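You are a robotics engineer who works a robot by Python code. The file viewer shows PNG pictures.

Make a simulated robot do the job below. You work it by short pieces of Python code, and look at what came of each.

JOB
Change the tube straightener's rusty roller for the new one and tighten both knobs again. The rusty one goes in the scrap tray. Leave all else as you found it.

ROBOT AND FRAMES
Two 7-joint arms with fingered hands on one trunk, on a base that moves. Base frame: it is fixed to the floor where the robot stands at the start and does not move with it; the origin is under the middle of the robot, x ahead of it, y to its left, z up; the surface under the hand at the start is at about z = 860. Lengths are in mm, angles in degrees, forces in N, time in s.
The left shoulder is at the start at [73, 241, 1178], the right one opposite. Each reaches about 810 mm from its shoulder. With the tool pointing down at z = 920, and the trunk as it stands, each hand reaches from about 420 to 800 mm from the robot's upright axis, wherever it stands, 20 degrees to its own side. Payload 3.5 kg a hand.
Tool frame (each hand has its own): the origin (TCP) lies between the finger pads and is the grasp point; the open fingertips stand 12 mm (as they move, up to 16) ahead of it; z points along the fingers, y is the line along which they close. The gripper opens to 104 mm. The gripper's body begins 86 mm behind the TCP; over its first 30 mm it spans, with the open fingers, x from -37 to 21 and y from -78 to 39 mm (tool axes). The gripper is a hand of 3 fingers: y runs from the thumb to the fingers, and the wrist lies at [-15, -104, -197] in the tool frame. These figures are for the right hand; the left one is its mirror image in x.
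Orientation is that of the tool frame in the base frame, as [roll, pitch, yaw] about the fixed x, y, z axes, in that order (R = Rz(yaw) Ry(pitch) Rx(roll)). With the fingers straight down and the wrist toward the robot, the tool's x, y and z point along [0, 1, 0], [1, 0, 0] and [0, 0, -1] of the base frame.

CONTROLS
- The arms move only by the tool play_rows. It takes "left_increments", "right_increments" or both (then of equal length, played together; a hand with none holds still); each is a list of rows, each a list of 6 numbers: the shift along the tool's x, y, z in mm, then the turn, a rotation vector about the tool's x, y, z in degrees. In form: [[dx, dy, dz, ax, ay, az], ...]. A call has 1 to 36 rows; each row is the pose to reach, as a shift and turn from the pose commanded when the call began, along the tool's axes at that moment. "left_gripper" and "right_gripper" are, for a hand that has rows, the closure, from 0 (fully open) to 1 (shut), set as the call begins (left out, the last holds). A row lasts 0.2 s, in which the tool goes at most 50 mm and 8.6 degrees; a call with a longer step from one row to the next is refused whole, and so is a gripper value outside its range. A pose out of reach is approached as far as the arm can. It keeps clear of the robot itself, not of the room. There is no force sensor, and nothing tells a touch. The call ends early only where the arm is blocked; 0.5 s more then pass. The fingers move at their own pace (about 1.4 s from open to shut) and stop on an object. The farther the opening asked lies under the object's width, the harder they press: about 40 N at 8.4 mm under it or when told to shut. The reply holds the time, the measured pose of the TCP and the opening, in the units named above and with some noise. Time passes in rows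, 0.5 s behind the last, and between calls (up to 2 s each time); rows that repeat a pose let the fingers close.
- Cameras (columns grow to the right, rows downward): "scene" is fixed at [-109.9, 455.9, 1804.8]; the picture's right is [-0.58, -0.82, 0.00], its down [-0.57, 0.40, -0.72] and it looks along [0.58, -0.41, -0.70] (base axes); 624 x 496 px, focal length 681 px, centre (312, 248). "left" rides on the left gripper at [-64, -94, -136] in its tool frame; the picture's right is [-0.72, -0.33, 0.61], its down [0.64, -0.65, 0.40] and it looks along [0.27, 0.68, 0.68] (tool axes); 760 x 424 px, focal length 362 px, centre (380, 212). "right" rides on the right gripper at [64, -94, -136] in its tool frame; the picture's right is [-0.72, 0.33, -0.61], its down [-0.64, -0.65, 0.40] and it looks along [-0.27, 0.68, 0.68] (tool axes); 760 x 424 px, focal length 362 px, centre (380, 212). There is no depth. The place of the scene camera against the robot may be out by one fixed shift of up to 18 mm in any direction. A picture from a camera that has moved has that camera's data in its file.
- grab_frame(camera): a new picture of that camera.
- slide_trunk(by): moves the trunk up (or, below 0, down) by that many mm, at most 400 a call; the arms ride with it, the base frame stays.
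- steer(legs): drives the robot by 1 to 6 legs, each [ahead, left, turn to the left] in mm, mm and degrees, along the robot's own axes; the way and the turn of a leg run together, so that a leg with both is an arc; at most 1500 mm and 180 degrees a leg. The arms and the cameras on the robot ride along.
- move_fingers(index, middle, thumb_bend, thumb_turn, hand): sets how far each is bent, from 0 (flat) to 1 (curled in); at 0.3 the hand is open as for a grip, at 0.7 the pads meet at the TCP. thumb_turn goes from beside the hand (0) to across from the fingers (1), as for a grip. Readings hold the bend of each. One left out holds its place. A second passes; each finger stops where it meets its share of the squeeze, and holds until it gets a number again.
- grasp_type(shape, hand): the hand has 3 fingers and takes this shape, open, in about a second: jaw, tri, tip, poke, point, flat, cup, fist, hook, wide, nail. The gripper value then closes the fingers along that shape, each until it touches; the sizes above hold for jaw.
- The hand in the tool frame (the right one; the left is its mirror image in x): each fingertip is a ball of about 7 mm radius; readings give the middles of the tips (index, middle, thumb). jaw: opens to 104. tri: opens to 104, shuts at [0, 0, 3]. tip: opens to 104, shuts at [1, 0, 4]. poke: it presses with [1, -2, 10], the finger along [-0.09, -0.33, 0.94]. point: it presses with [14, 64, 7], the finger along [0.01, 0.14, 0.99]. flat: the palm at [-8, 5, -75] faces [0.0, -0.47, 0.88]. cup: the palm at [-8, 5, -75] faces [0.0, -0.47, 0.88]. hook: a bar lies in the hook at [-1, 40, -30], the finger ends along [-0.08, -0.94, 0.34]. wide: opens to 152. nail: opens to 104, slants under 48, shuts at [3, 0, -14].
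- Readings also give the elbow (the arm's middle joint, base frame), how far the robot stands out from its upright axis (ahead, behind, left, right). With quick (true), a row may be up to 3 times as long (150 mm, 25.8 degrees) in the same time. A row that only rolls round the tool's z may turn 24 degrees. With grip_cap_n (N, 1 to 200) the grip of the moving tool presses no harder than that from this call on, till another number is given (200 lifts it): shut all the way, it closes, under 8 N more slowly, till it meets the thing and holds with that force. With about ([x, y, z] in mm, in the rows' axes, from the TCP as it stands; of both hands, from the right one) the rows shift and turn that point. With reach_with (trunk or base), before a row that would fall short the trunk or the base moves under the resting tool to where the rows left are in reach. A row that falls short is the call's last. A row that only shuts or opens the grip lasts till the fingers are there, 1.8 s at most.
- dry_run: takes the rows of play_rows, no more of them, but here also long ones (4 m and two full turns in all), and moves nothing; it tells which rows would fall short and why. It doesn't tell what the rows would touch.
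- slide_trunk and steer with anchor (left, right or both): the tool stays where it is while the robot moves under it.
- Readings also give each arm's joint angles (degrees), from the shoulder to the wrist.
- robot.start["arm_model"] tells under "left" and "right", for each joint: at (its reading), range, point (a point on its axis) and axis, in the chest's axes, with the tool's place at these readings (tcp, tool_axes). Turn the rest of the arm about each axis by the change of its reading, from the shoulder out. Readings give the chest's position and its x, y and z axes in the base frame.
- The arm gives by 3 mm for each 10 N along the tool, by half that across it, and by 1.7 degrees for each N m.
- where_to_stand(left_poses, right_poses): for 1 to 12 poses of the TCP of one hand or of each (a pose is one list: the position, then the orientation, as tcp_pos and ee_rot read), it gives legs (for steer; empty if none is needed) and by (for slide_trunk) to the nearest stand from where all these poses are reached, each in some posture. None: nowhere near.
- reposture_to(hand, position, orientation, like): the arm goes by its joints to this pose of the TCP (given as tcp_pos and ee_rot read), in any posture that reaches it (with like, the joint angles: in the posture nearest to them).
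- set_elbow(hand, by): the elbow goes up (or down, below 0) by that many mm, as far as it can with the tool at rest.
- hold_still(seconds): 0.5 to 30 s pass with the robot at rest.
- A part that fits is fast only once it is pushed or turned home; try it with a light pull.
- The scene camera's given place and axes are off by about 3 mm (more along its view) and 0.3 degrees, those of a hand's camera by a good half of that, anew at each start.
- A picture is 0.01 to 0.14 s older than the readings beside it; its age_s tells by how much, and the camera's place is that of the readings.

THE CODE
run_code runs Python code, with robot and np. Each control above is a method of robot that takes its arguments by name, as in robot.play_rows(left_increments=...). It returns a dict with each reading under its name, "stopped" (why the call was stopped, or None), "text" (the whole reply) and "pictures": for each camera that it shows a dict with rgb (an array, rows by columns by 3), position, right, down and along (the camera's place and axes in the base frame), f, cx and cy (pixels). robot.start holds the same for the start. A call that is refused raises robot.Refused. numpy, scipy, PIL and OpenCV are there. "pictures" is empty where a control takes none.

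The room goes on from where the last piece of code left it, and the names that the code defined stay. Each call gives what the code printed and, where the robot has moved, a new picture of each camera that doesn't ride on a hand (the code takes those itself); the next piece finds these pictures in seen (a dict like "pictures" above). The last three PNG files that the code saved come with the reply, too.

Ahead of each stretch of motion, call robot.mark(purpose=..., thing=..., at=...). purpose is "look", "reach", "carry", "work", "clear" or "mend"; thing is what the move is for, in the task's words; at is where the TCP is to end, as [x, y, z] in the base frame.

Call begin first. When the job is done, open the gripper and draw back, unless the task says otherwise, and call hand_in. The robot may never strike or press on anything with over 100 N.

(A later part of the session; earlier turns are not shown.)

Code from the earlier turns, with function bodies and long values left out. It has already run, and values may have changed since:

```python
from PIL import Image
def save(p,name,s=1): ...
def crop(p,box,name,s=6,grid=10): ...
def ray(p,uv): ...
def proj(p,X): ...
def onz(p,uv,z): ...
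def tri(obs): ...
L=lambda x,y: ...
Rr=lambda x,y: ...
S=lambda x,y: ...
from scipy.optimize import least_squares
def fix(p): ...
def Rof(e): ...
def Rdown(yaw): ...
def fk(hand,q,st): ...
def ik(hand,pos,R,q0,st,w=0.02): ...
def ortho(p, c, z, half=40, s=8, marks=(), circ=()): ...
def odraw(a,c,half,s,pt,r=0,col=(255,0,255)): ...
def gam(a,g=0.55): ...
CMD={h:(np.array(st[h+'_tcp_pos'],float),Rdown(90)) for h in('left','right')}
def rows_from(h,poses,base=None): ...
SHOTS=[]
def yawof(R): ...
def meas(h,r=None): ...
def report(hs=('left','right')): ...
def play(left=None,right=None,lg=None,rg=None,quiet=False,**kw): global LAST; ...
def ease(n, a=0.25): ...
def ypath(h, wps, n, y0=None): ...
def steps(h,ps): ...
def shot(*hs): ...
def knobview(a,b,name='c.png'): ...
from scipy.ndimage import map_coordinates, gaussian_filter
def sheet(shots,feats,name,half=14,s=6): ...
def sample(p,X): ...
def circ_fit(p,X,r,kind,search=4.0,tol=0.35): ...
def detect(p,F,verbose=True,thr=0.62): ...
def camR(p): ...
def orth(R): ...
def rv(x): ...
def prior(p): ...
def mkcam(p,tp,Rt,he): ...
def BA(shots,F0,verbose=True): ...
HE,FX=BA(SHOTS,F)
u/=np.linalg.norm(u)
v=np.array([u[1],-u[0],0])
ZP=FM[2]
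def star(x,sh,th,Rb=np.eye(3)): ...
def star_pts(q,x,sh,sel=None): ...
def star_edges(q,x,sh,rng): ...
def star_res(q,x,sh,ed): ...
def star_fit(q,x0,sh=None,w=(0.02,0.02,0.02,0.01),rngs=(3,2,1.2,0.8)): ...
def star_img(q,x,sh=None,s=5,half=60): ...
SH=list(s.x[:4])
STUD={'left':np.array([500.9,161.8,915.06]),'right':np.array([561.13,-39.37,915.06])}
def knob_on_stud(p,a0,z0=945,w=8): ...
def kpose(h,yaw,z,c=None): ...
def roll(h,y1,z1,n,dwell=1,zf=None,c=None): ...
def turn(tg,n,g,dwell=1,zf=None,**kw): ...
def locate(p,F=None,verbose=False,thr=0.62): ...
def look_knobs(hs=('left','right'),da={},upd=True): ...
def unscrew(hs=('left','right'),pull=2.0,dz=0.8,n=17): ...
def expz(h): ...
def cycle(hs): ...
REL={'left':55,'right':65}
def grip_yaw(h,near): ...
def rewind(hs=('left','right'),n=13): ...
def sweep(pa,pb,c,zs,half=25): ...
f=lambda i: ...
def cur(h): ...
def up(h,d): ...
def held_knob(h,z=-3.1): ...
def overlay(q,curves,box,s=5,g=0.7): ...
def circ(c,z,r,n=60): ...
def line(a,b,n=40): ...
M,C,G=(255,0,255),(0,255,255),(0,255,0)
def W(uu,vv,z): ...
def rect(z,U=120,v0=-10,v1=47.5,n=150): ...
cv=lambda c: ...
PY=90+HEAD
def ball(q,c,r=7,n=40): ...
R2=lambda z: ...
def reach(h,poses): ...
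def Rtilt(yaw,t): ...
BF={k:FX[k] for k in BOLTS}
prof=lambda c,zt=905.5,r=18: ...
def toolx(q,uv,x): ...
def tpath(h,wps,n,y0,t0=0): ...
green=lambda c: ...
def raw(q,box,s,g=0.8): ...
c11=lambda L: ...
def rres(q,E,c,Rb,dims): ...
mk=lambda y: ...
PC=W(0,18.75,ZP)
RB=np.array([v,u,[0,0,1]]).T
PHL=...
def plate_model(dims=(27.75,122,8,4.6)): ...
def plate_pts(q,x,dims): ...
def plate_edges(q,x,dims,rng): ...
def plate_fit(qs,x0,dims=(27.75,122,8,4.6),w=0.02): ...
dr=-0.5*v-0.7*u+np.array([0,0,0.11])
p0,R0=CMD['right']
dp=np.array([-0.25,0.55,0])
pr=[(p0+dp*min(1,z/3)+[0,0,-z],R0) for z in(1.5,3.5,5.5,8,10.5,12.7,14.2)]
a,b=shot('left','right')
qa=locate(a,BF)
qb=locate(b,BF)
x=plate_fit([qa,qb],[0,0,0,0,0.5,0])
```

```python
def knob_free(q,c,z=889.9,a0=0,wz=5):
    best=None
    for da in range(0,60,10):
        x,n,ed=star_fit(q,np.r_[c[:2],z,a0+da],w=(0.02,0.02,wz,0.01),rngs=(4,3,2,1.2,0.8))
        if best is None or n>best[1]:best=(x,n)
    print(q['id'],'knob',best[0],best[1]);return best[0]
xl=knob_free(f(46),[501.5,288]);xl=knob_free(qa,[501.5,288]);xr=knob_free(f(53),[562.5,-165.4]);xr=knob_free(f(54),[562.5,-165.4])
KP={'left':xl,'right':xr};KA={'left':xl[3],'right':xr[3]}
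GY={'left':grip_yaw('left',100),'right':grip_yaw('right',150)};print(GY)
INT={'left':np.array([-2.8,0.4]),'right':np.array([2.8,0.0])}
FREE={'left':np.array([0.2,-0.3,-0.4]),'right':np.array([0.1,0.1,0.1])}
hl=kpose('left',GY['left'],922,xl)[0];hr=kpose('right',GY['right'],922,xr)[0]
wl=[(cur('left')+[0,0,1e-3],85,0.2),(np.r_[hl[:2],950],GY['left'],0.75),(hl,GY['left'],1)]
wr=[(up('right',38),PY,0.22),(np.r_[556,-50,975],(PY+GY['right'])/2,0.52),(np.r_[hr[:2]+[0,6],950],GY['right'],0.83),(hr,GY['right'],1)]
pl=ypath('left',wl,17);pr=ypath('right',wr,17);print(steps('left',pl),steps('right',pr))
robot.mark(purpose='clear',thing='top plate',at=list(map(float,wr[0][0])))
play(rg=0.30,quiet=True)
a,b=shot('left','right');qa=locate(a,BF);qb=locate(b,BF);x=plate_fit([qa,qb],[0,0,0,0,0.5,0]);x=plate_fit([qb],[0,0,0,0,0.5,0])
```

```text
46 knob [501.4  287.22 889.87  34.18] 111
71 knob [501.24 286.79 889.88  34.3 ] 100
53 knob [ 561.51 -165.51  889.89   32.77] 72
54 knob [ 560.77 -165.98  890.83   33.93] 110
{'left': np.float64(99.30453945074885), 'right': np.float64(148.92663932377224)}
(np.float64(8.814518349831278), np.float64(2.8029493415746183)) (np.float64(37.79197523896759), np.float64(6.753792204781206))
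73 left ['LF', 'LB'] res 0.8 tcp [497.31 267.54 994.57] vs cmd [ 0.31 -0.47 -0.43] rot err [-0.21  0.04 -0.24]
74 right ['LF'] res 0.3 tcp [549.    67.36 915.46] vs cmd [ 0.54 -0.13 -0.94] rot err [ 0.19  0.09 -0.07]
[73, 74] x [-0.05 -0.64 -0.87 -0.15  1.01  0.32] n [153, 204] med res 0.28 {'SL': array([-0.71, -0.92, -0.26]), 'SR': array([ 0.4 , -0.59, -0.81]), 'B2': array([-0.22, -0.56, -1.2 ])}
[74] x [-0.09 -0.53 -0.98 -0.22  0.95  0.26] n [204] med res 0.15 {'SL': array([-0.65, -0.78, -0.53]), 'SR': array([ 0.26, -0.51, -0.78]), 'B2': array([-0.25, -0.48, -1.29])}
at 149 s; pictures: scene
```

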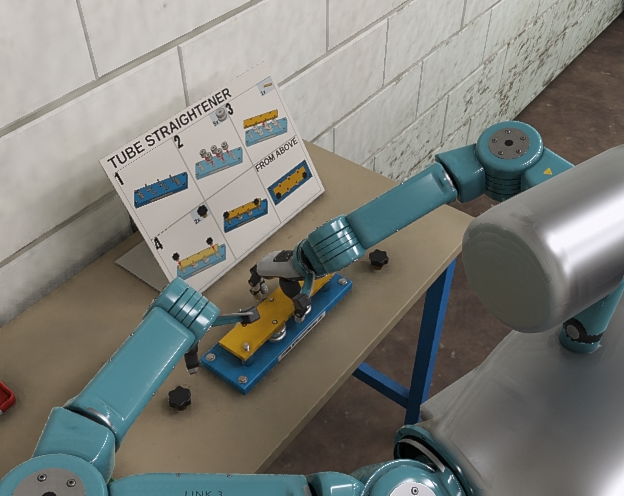

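```python
robot.mark(purpose='reach',thing='both knobs',at=[float(hl[0]),float(hl[1]),886])
play(pl,pr,0.45,0.42);YAW=dict(GY)
a,b=shot('left','right');qa=locate(a,BF);qb=locate(b,BF)
xl=knob_free(qa,xl);xr=knob_free(qb,xr)
save(a,'a.png',1.5);save(b,'b.png',1.5)
Image.fromarray(np.hstack([star_img(qa,xl,s=4),star_img(qb,xr,s=4)])).save('c.png')
```

```text
t 152.5 stopped None chest [55.7, -0.8, 1176.3]
  left pos [501.2 288.5 922.1] rot [-179.7, -0.1, 99.1] err [ 1.01 -1.29 -0.3 ] [ 0.05  0.31 -0.2 ] w 55.8 tips [[-6.3, 35.6, 4.2], [11.0, 36.3, 5.2], [0.1, -36.2, 2.4]] q [ 118.   62. -125.  123.   50.  -61.   84.]
  right pos [ 563.2 -167.4  922. ] rot [179.8, -0.2, 148.8] err [0.13 0.13 0.1 ] [ 0.27  0.07 -0.13] w 60.0 tips [[5.9, 36.5, 4.2], [-10.8, 37.1, 4.8], [-0.4, -37.6, 3.8]] q [ 100.   46. -101.   90.  103.  -44.  -21.]
75 left ['LF', 'LB'] res 1.2 tcp [500.54 289.32 921.86] vs cmd [ 0.34 -0.47 -0.54] rot err [ 0.06  0.29 -0.2 ]
76 right ['RF', 'RB'] res 1.0 tcp [ 563.23 -167.11  921.7 ] vs cmd [ 0.16  0.42 -0.2 ] rot err [ 0.14  0.14 -0.12]
75 knob [501.4  286.81 889.25  34.  ] 121
76 knob [ 561.2  -165.93  889.92  -25.9 ] 123
at 152 s; pictures: scene, a.png, b.png, c.png
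```

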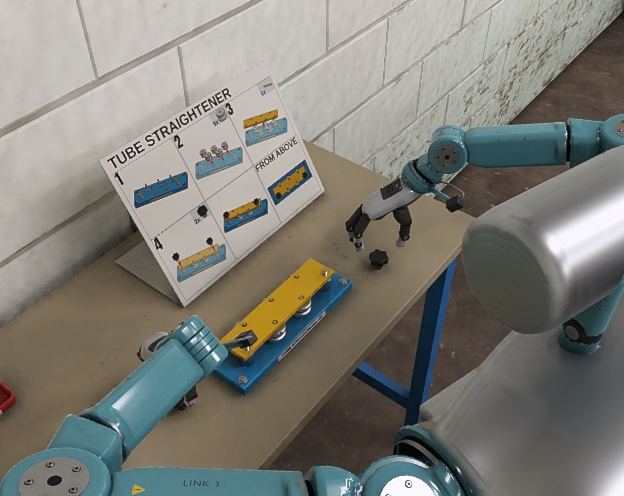

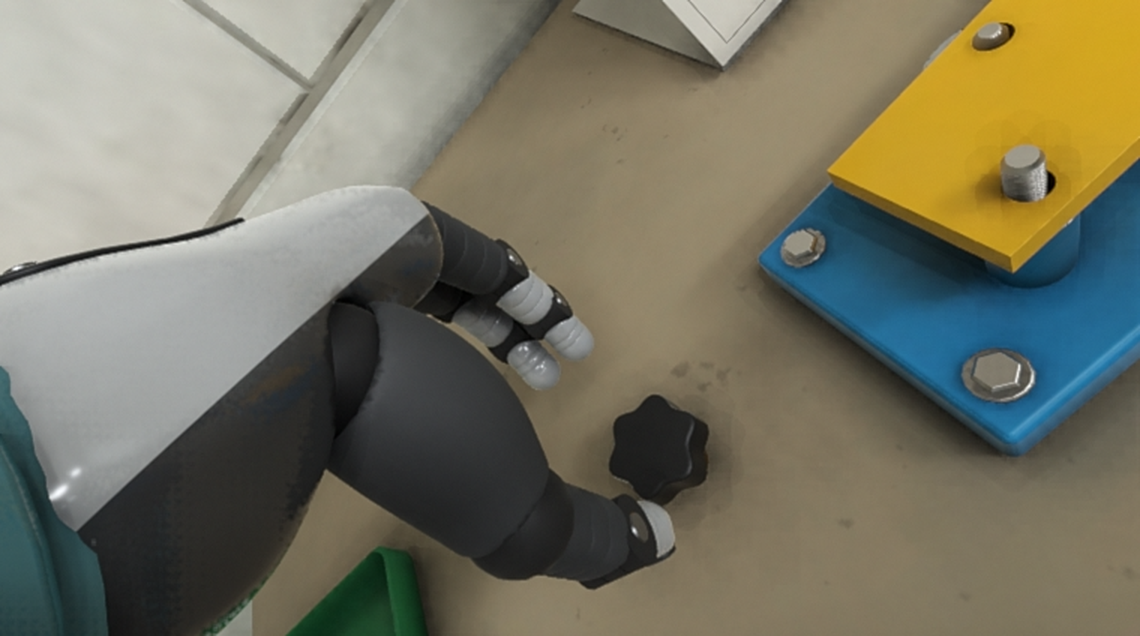

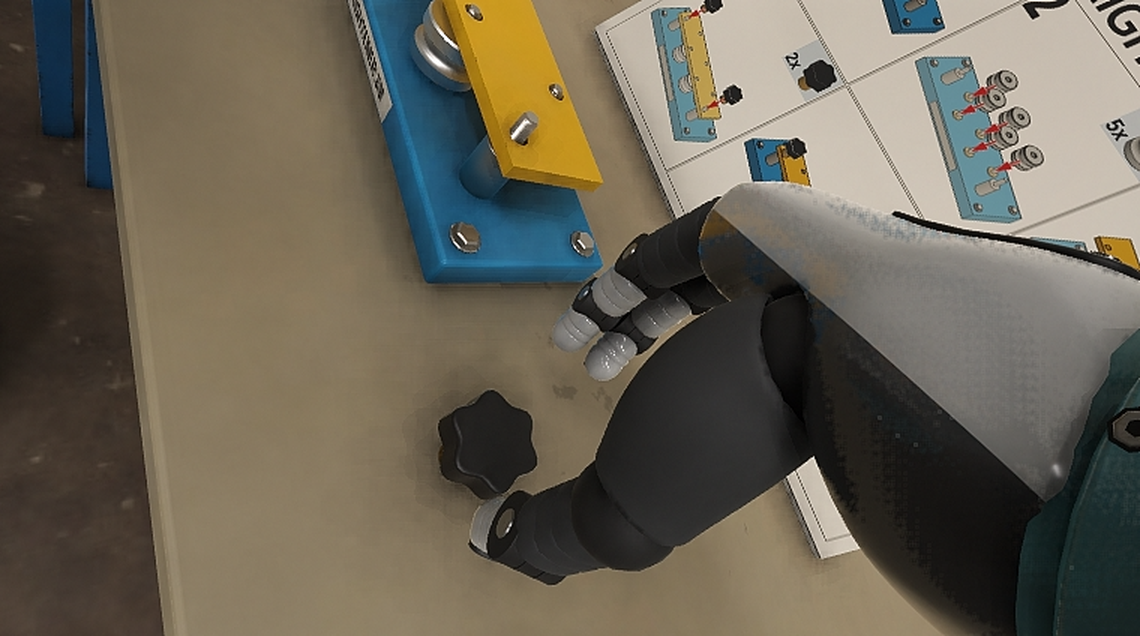

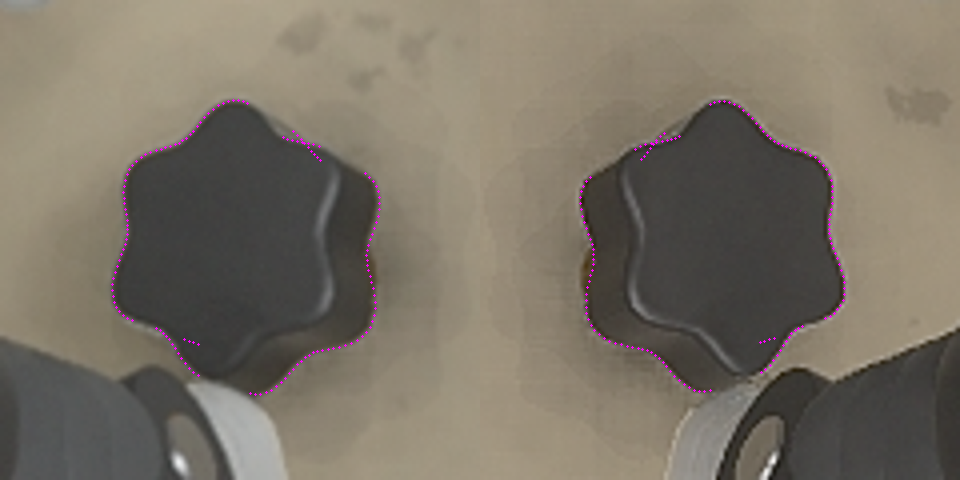

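```python
gl=kpose('left',GY['left'],886.3,xl)[0];gr=kpose('right',GY['right'],886.4,xr)[0]
play(ypath('left',[(gl,GY['left'])],6),ypath('right',[(gr,GY['right'])],6),quiet=True)
play(lg=0.82,rg=0.82)
res=[held_knob(h) for h in('left','right')]
Image.fromarray(np.hstack([r[1] for r in res])).save('a.png')
```

```text
t 155.4 stopped None chest [53.5, -0.5, 1179.6]
  left pos [500.7 289.4 886.1] rot [-179.7, -0.1, 99.1] err [ 0.35 -0.41 -0.6 ] [ 0.05  0.31 -0.2 ] w 22.6 tips [[-7.5, 21.3, 4.4], [11.9, 16.0, 3.8], [-0.1, -19.7, 1.8]] q [ 112.   60. -125.  120.   43.  -58.   88.]
  right pos [ 564.2 -167.7  886.6] rot [179.8, -0.2, 148.8] err [ 0.7  -0.22  0.3 ] [ 0.27  0.07 -0.13] w 23.3 tips [[6.1, 20.3, 4.0], [-11.0, 18.1, 3.4], [-0.1, -20.2, 1.3]] q [  95.   44. -102.   87.  102.  -40.  -23.]
77 left ['LF', 'LB'] res 1.3 tcp [500.23 289.09 886.71] vs cmd [-0.13 -0.72  0.01] rot err [ 0.03  0.24 -0.19]
 knob [501.77 285.99 889.49 149.47] 99 in tool [-3.3   1.02 -2.79]
78 right [] res None tcp [ 563.93 -167.24  886.75] vs cmd [0.44 0.24 0.45] rot err [ 0.2   0.05 -0.11]
 knob [ 561.16 -165.58  890.81  216.71] 97 in tool [ 3.24 -0.01 -4.05]
at 155 s; pictures: scene, left.png, right.png, a.png
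```

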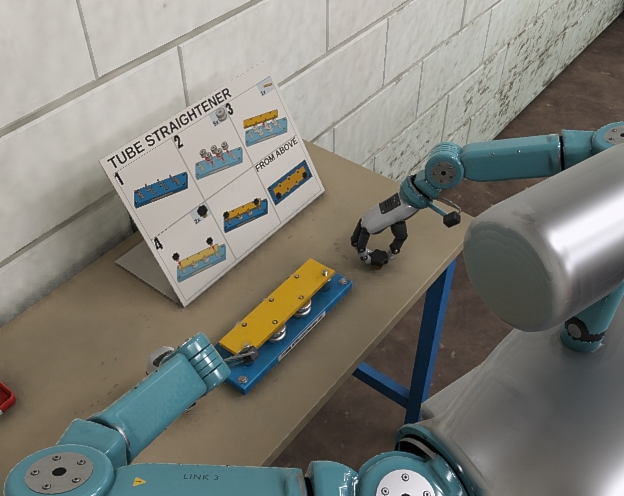

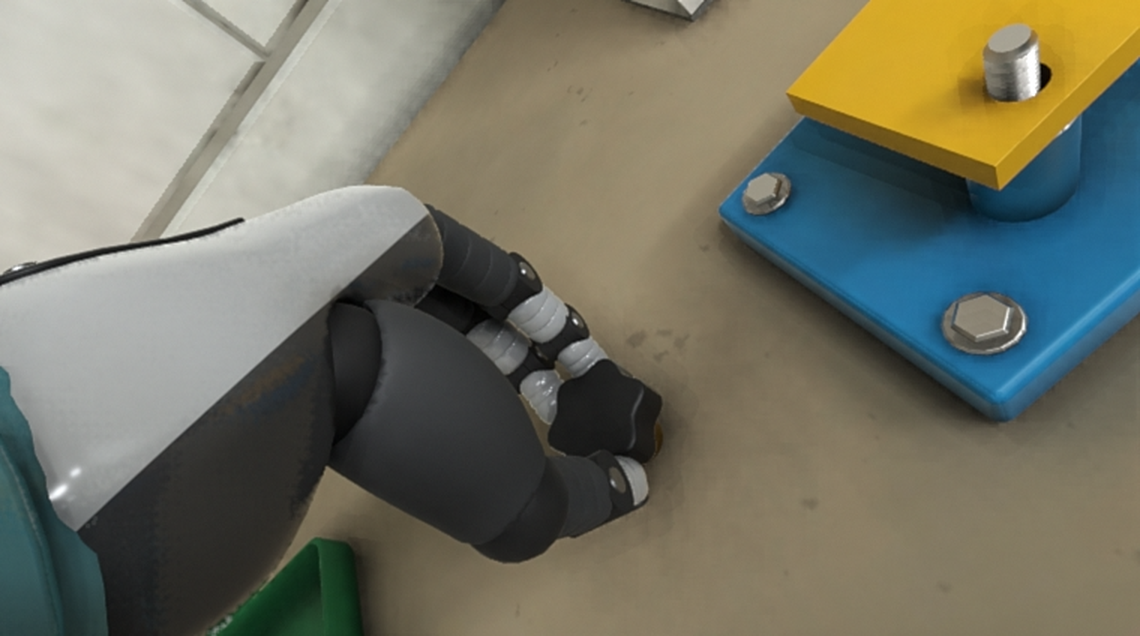

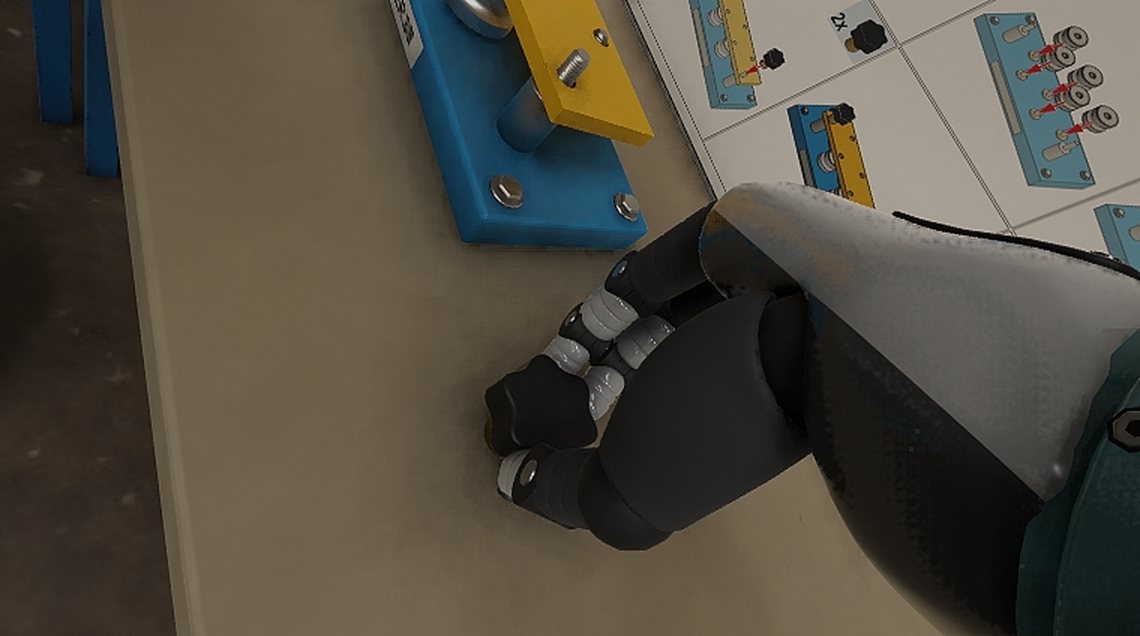

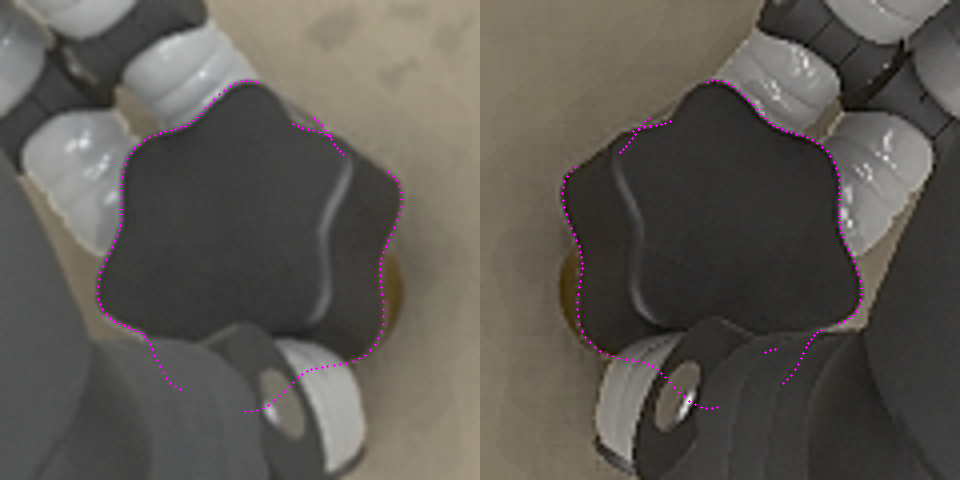

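```python
INT={'left':np.array([-3.3,1.0]),'right':np.array([3.4,0.2])}
hl=kpose('left',117,960)[0];hr=kpose('right',203,960)[0]
wl=[(up('left',45),GY['left']+3,0.25),(np.r_[500,230,972],110,0.55),(hl+[0,3,10],117,0.85),(hl,117,1)]
wr=[(up('right',45),GY['right']+10,0.25),(np.r_[563,-108,972],182,0.55),(hr+[0,-3,10],202,0.85),(hr,203,1)]
pl=ypath('left',wl,15);pr=ypath('right',wr,15);print(steps('left',pl),steps('right',pr))
d=robot.dry_run(left_increments=rows_from('left',pl),right_increments=rows_from('right',pr));print(d['text'])
if d['text'].startswith('every row'):
    robot.mark(purpose='carry',thing='both knobs (onto the studs)',at=list(map(float,hl-[0,0,13])))
    play(pl,pr);YAW={'left':117.,'right':203.}
    res=[held_knob(h) for h in('left','right')]
    Image.fromarray(np.hstack([r[1] for r in res])).save('a.png')
    for h,r in zip(('left','right'),res):print(h,r[0][:2]-STUD[h][:2])
```

```text
(np.float64(24.436577134565418), np.float64(2.509858067330539)) (np.float64(24.32864600875963), np.float64(7.006725772164658))
every row is in reach
left fingertips at the last pose, as now bent (base frame): [[521.0, 167.0, 956.0], [509.0, 182.0, 957.0], [481.0, 156.0, 958.0]]
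right fingertips at the last pose, as now bent (base frame): [[551.0, -21.0, 956.0], [568.0, -18.0, 957.0], [573.0, -58.0, 958.0]]
t 158.9 stopped None chest [53.4, -0.5, 1180.0]
  left pos [499.4 164.6 961. ] rot [179.8, 0.1, 116.8] err [1.09 0.01 0.6 ] [ 0.   -0.22 -0.2 ] w 23.3 tips [[-7.9, 21.6, 3.8], [11.4, 15.9, 3.9], [-1.2, -21.4, 2.6]] q [ 116.   34. -114.  119.   61.  -85.  115.]
  right pos [565.  -38.8 960.1] rot [180.0, 0.0, -157.0] err [ 0.76 -0.47  0.2 ] [0. 0. 0.] w 23.9 tips [[6.1, 20.3, 4.0], [-11.8, 17.0, 3.2], [-0.1, -20.2, 1.3]] q [ 95.  10. -87.  45. 123. -82. -81.]
79 left ['F2', 'B2', 'F1', 'B1', 'LF'] res 2.6 tcp [499.56 165.08 961.26] vs cmd [1.25 0.49 0.86] rot err [-0.01 -0.24 -0.3 ]
 knob [502.58 161.94 963.53 167.56] 102 in tool [-4.16  1.3  -2.26]
80 right ['RF', 'RB'] res 1.0 tcp [563.69 -38.36 959.78] vs cmd [-0.54 -0.04 -0.12] rot err [0.06 0.09 0.05]
 knob [560.44 -40.13 963.67 271.45] 94 in tool [ 3.69 -0.35 -3.89]
left [1.68 0.14]
right [-0.69 -0.76]
at 159 s; pictures: scene, left.png, right.png, a.png
```

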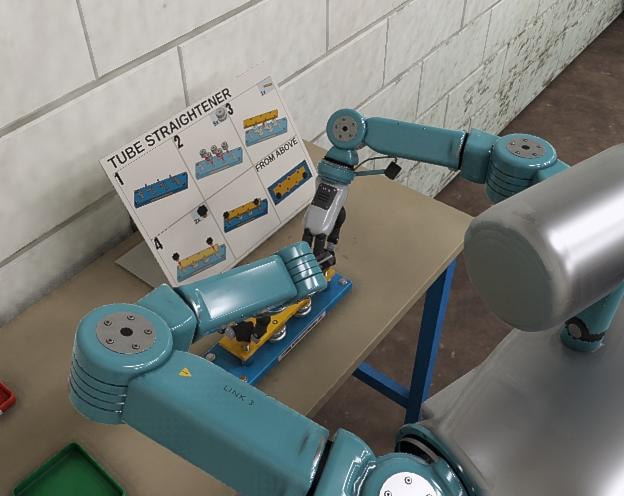

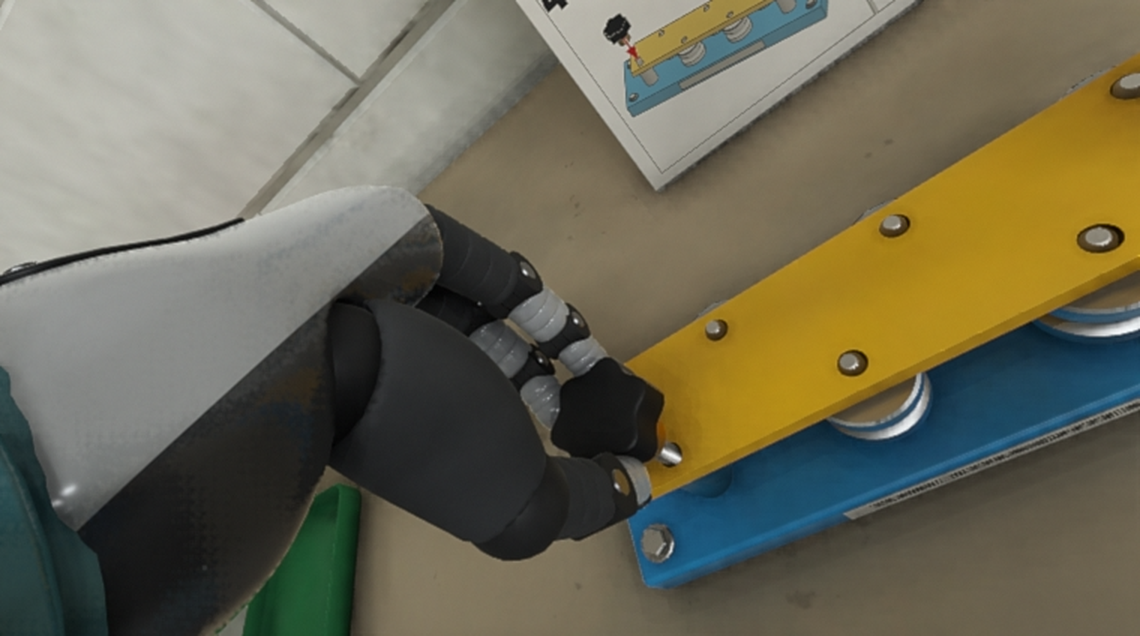

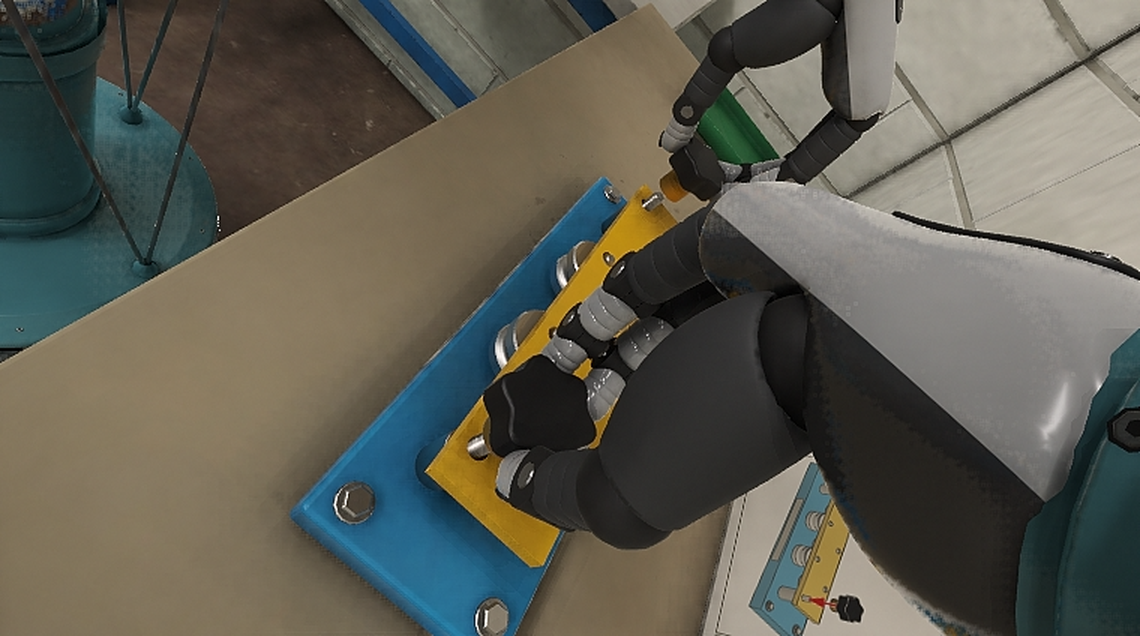

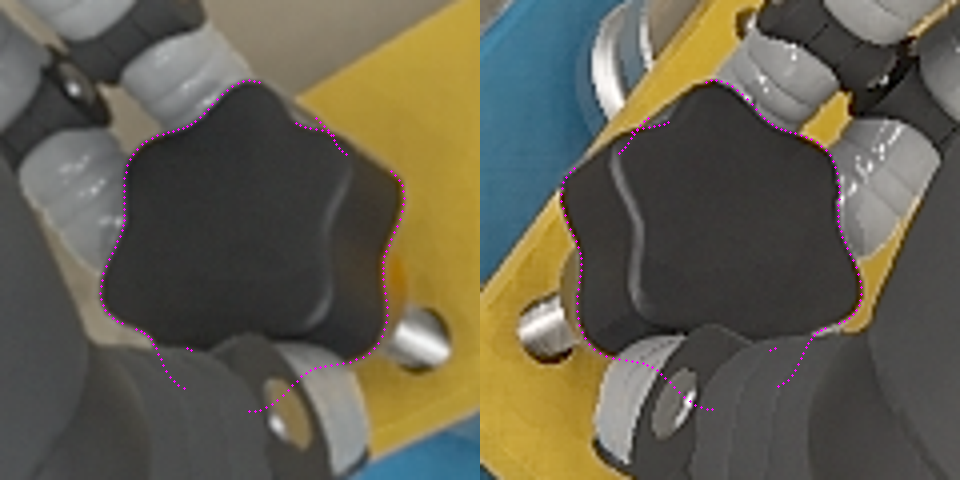

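```python
a,b=SHOTS[79],SHOTS[80]
qa=locate(a,BF);qb=locate(b,BF)
def studc(h):return [(circ(STUD[h],926.5,3.2,24),G),(circ(STUD[h],915,4,24),G),(circ(STUD[h],880.3,10,40),C)]
XK={}
for h,q in(('left',qa),('right',qb)):
    x,n,_=star_fit(q,np.r_[q['tp']+q['Rt']@np.r_[INT[h],-3.2],YAW[h]+REL[h]],w=(0.3,0.3,2,0.01));XK[h]=x;print(h,x,x[:2]-STUD[h][:2],q['Rt'].T@(x[:3]-q['tp']))
hub=lambda x:[(circ(x,x[2]-29.5,9,40),M)]
Image.fromarray(overlay(qb,studc('left')+hub(XK['left'])+[(star_pts(qb,XK['left'],SH)[0],C)],(395,85,495,165),13)).save('a.png')
Image.fromarray(np.hstack([overlay(qa,studc('left')+hub(XK['left']),(420,265,495,340),10),overlay(qb,studc('right')+hub(XK['right']),(270,260,345,335),10)])).save('b.png')
S5=fix(seen['scene']);Image.fromarray(np.hstack([overlay(S5,studc(h)+hub(XK[h])+[(star_pts(S5,XK[h],SH)[0],C)],bx,13) for h,bx in(('left',(220,312,275,372)),('right',(298,238,353,298)))])).save('c.png')
```

```text
79 left ['LF'] res 0.3 tcp [499.44 164.73 960.58] vs cmd [1.13 0.15 0.18] rot err [-0.03 -0.14 -0.09]
80 right ['RF', 'RB'] res 1.0 tcp [563.69 -38.36 959.78] vs cmd [-0.54 -0.04 -0.12] rot err [0.06 0.09 0.05]
left [502.46 161.6  962.85 167.77] [ 1.56 -0.2 ] [-4.16  1.28 -2.26]
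right [560.46 -40.05 963.56 271.51] [-0.67 -0.68] [ 3.64 -0.27 -3.78]
at 159 s; pictures: a.png, b.png, c.png
```

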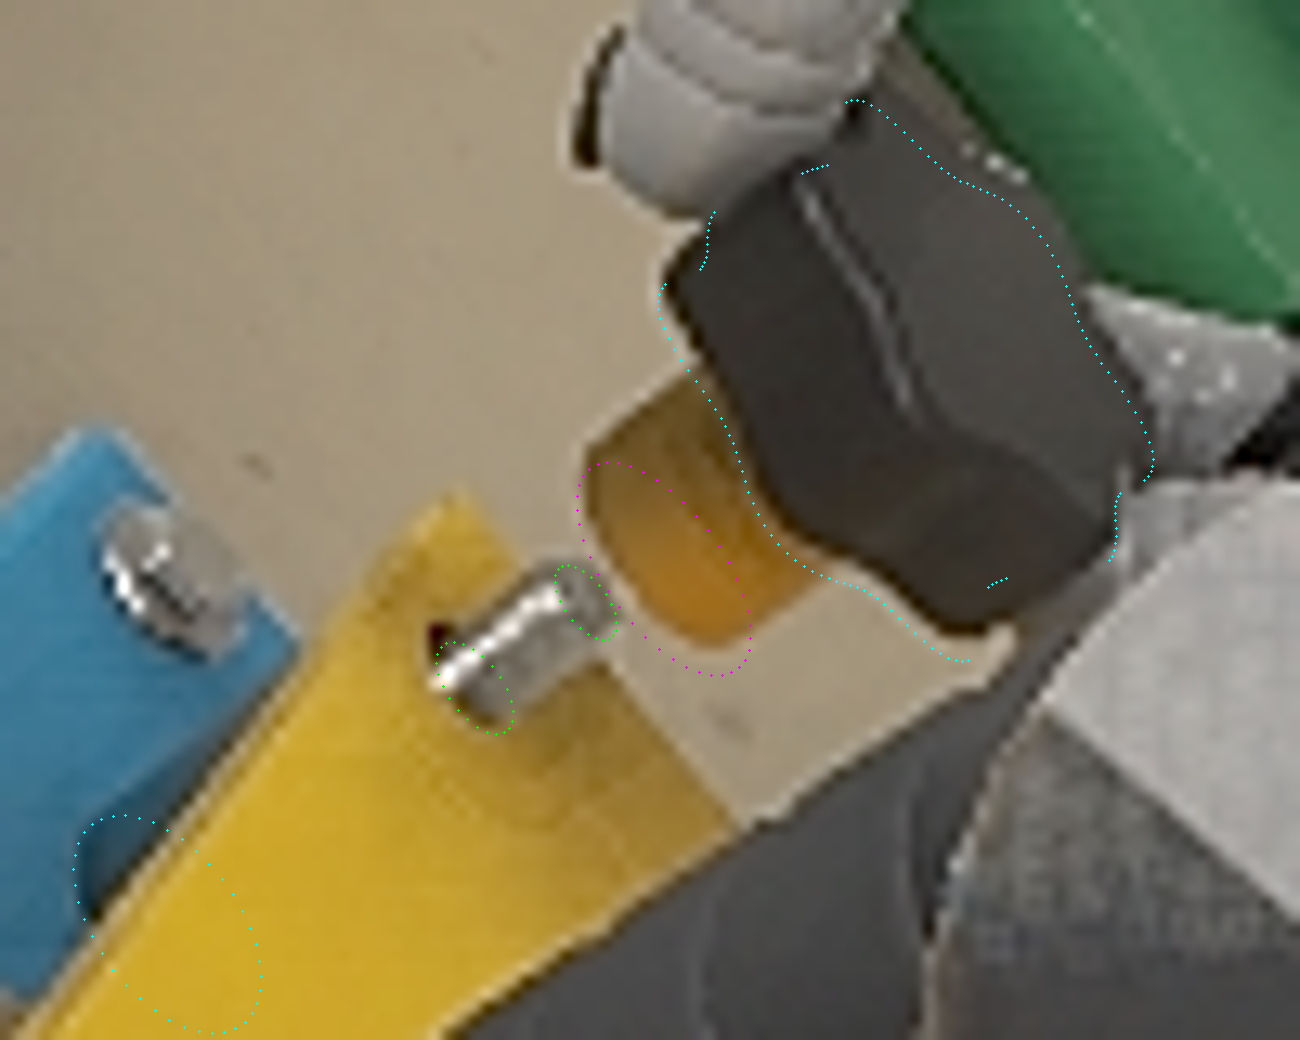

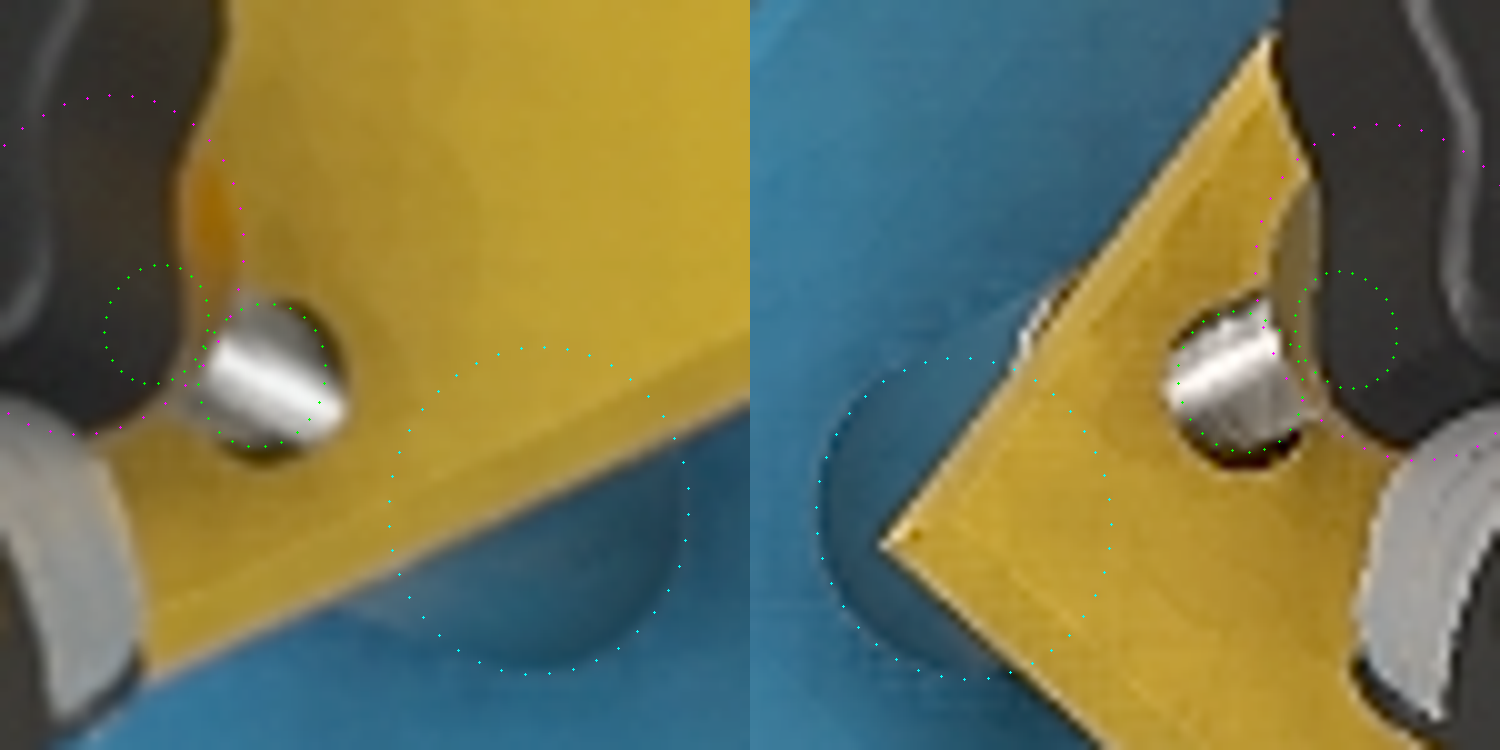

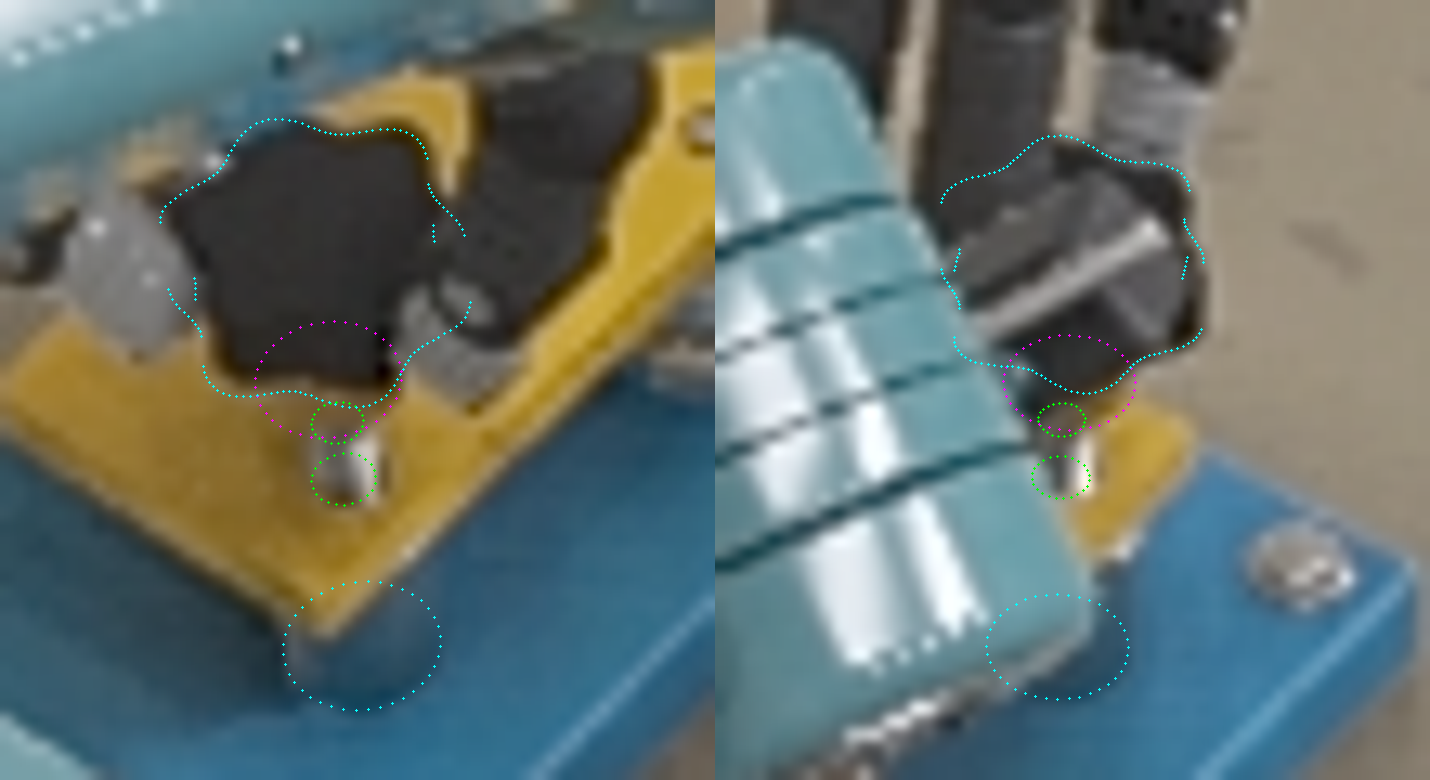

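```python
def star_fit2(qs,x0):
    x=np.array(x0,float)
    for rng in(3,2,1.2,0.8):
        eds=[star_edges(q,x,SH,rng) for q in qs]
        s=least_squares(lambda y:np.concatenate([star_res(q,y,SH,e) for q,e in zip(qs,eds)]),x,loss='cauchy',f_scale=0.5 if rng<2 else 1.5);x=s.x
    return x,[int((np.abs(star_res(q,x,SH,e))<0.6).sum()) for q,e in zip(qs,eds)]
x,n=star_fit2([qa,qb],XK['left']+[-0.8,-0.5,1.2,0]);print(x,n,x[:2]-STUD['left'][:2],qa['Rt'].T@(x[:3]-qa['tp']))
# same check on an earlier pair, when the knob was on its thread
x2,n=star_fit2([f(38),f(39)],[500.9,161.8,949.4,1426]);print(x2,n,x2[:2]-STUD['left'][:2])
Image.fromarray(overlay(qb,studc('left')+hub(x)+[(star_pts(qb,x,SH)[0],C)],(395,85,495,165),13)).save('a.png')
```

```text
[501.71 160.62 964.25 168.3 ] [88, 112] [ 0.81 -1.18] [-4.71  0.17 -3.66]
[ 500.7   162.08  949.53 1425.91] [99, 131] [-0.2   0.28]
at 159 s; pictures: a.png
```

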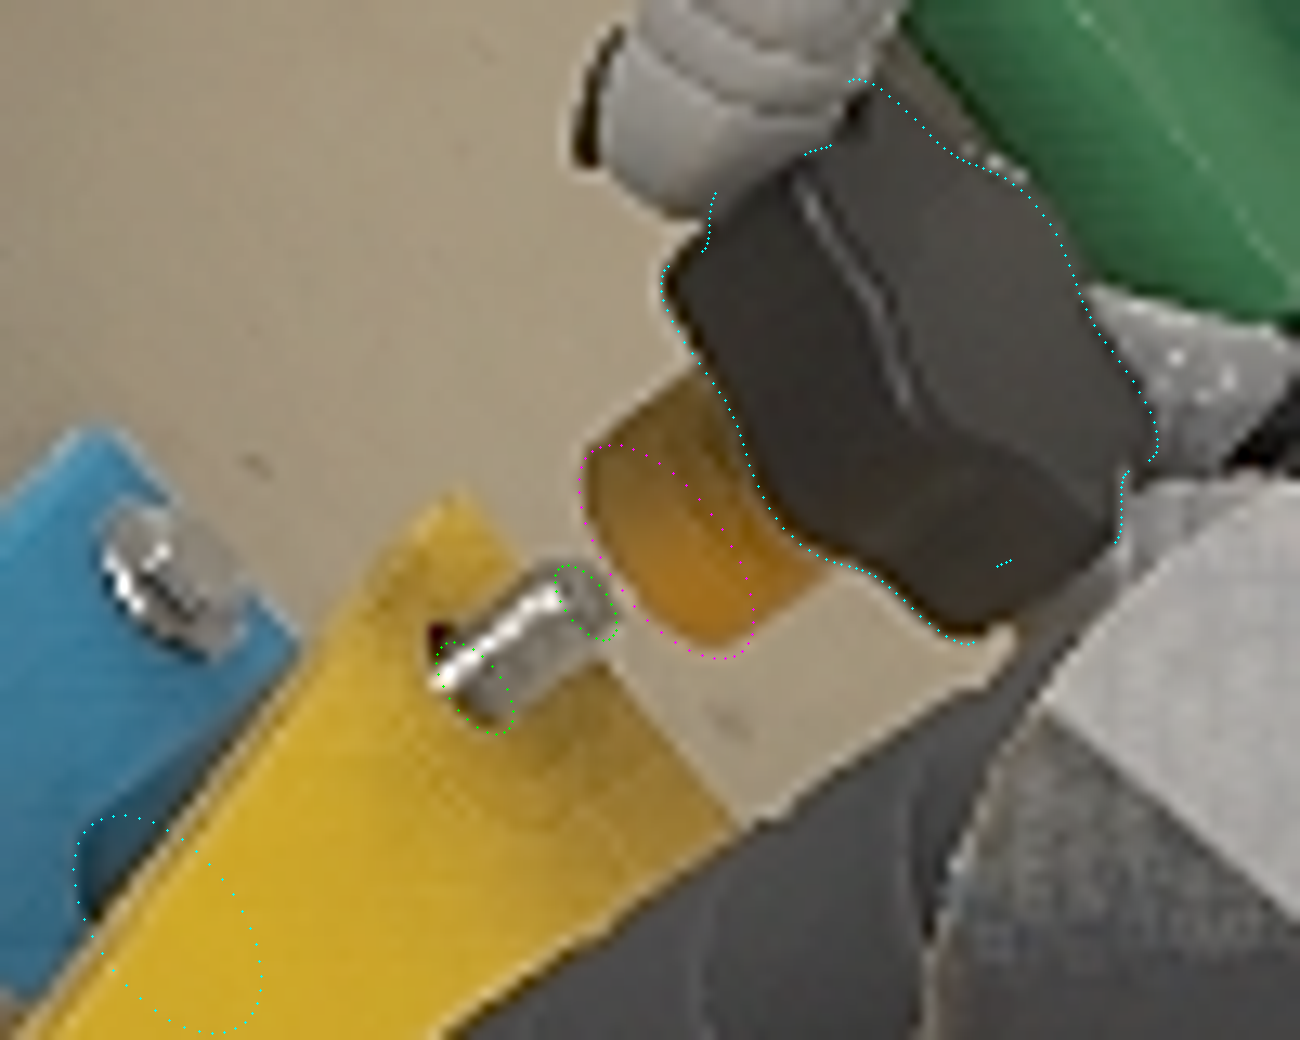

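```python
pl=[(cur('left')+np.array([-0.7,1.0,0])*k+[0,0,-z],CMD['left'][1]) for k,z in[(0.6,1.5),(1,4),(1,6.5),(1,8.5),(1,10.5),(1,12.5),(1,14.5),(1,16)]]
pr=[(cur('right')+np.array([0.65,0.6,0])*k+[0,0,-z],CMD['right'][1]) for k,z in[(0.6,1.5),(1,4),(1,6.2),(1,8.2),(1,10.2),(1,12.2),(1,14.2),(1,15.6)]]
play(pl,pr)
def pair(a0={}):
    a,b=shot('left','right');qa=locate(a,BF);qb=locate(b,BF);out={}
    for h,q in(('left',qa),('right',qb)):
        out[h]=knob_on_stud(SHOTS[q['id']],a0.get(h,YAW[h]+REL[h]),q['tp'][2]+3.5,w=3)
    Image.fromarray(np.hstack([star_img(qa,out['left'],s=4),star_img(qb,out['right'],s=4),raw(qb,(410,75,506,171),5,0.65)])).save('a.png')
    return out
o=pair()
```

```text
t 161.0 stopped None chest [54.4, -0.3, 1180.3]
  left pos [497.4 165.5 946.3] rot [179.8, 0.0, 116.9] err [-0.21 -0.09  1.9 ] [ 0.09 -0.18 -0.1 ] w 22.9 tips [[-5.8, 21.9, 4.2], [11.4, 15.9, 3.9], [-1.7, -20.5, 3.5]] q [ 114.   34. -115.  119.   58.  -85.  117.]
  right pos [563.2 -38.2 945.5] rot [179.9, 0.1, -157.0] err [-1.69 -0.47  1.2 ] [ 0.13 -0.05  0.  ] w 23.1 tips [[6.1, 20.3, 4.0], [-11.4, 17.1, 4.3], [0.1, -22.7, 2.7]] q [ 94.  10. -87.  44. 122. -82. -82.]
81 left ['LF'] res 0.1 tcp [498.21 165.74 946.07] vs cmd [0.6  0.15 1.67] rot err [ 0.05 -0.28 -0.11]
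82 right ['RF', 'RB'] res 1.0 tcp [563.64 -37.54 945.99] vs cmd [-1.24  0.19  1.69] rot err [0.13 0.03 0.01]
81 left dxy [0.21 0.33] top z 948.83 ang 171.2 n 100 in tool [-4.54  0.96 -2.75] tcp z 946.07
82 right dxy [-0.57  0.1 ] top z 949.40 ang 271.3 n 98 in tool [ 3.51 -0.38 -3.41] tcp z 945.99
at 161 s; pictures: scene, a.png
```

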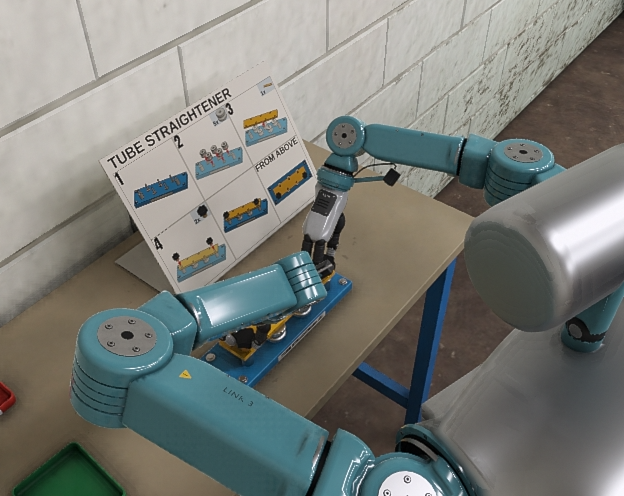

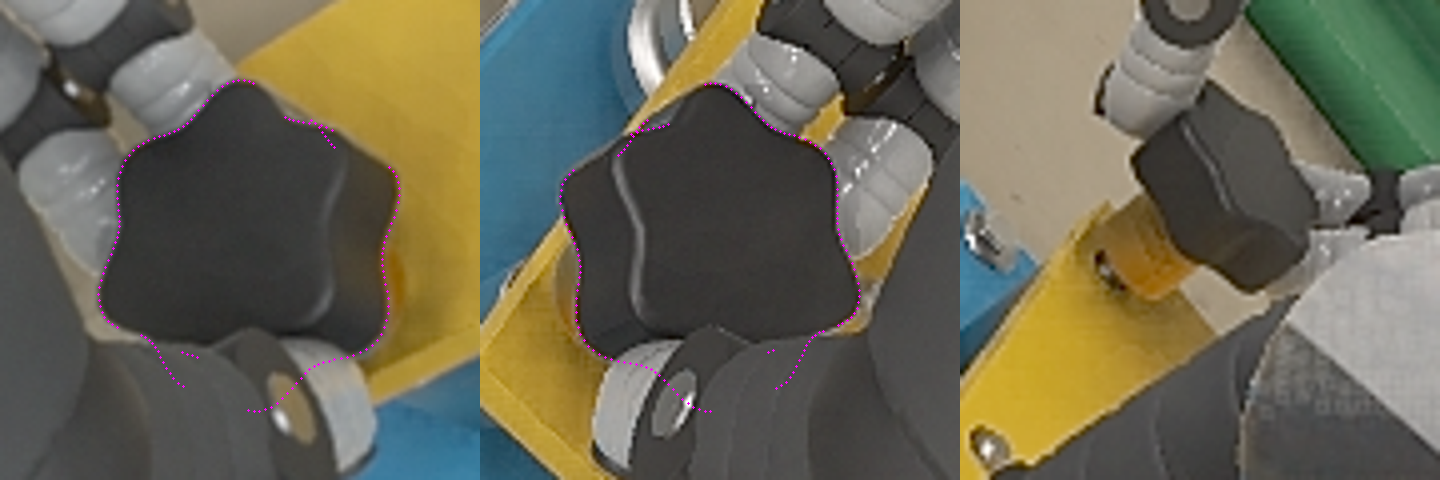

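```python
INT={'left':np.array([-4.0,0.7]),'right':np.array([3.6,-0.2])}
KA={'left':171.2,'right':271.3};KZ={'left':949.2,'right':949.4};KA0=dict(KA)
def look_knobs(hs=('left','right'),da={},upd=True):
    ims=[]
    for h in hs:
        p=shot(h);locate(p,BF if USEB else FX);x=knob_on_stud(p,KA[h]+da.get(h,0),KZ[h]);ims.append(star_img(p['fit'],x,s=4))
        if upd:
            e=KA[h]+da.get(h,0);KA[h]=e+((x[3]-e+30)%60-30);KZ[h]=x[2]
    return np.hstack(ims)
USEB=False
def screw(hs=('left','right'),END={'left':-63,'right':23},dz=-0.6,n=17,**kw):
    z0={h:CMD[h][0][2]+FREE[h][2] for h in hs};da={h:END[h]-YAW[h] for h in hs}
    turn({h:(END[h],z0[h]+dz) for h in hs},n,0.82,**kw)
    return look_knobs(hs,da)
robot.mark(purpose='work',thing='both knobs (screw down)',at=[float(STUD['left'][0]),float(STUD['left'][1]),941])
im=screw(dwell=0)
Image.fromarray(im).save('a.png')
```

```text
t 164.9 stopped None chest [51.8, 0.8, 1183.3]
  left pos [502.6 157.9 945.2] rot [179.6, -0.1, -63.1] err [-0.54 -0.95  1.4 ] [-0.27  0.31 -0.1 ] w 24.0 tips [[-5.2, 21.2, 3.7], [12.2, 15.9, 3.0], [0.0, -20.2, 2.0]] q [ 100.   22. -102.   58.  130.  -99. -118.]
  right pos [556.7 -42.  944.7] rot [179.6, -0.4, 23.0] err [-1.09 -0.94  1.  ] [-0.21 -0.52 -0.  ] w 23.7 tips [[7.1, 21.2, 4.0], [-10.9, 16.4, 4.3], [2.9, -21.2, 2.7]] q [ 103.   -4. -106.   66.   74. -104.  134.]
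83 left ['F2', 'B1', 'LF', 'LB'] res 1.0 tcp [502.92 158.45 945.06] vs cmd [-0.22 -0.4   1.26] rot err [-0.11  0.4  -0.13]
83 left dxy [-0.   -0.47] top z 948.59 ang -10.7 n 92 in tool [-3.49  0.53 -3.52] tcp z 945.06
84 right ['B3', 'RB'] res 0.7 tcp [556.79 -41.96 944.95] vs cmd [-1.   -0.9   1.25] rot err [-0.25 -0.55  0.02]
84 right dxy [-0.11 -0.02] top z 948.91 ang 89.9 n 83 in tool [ 4.92 -0.68 -3.92] tcp z 944.95
at 165 s; pictures: scene, a.png
```

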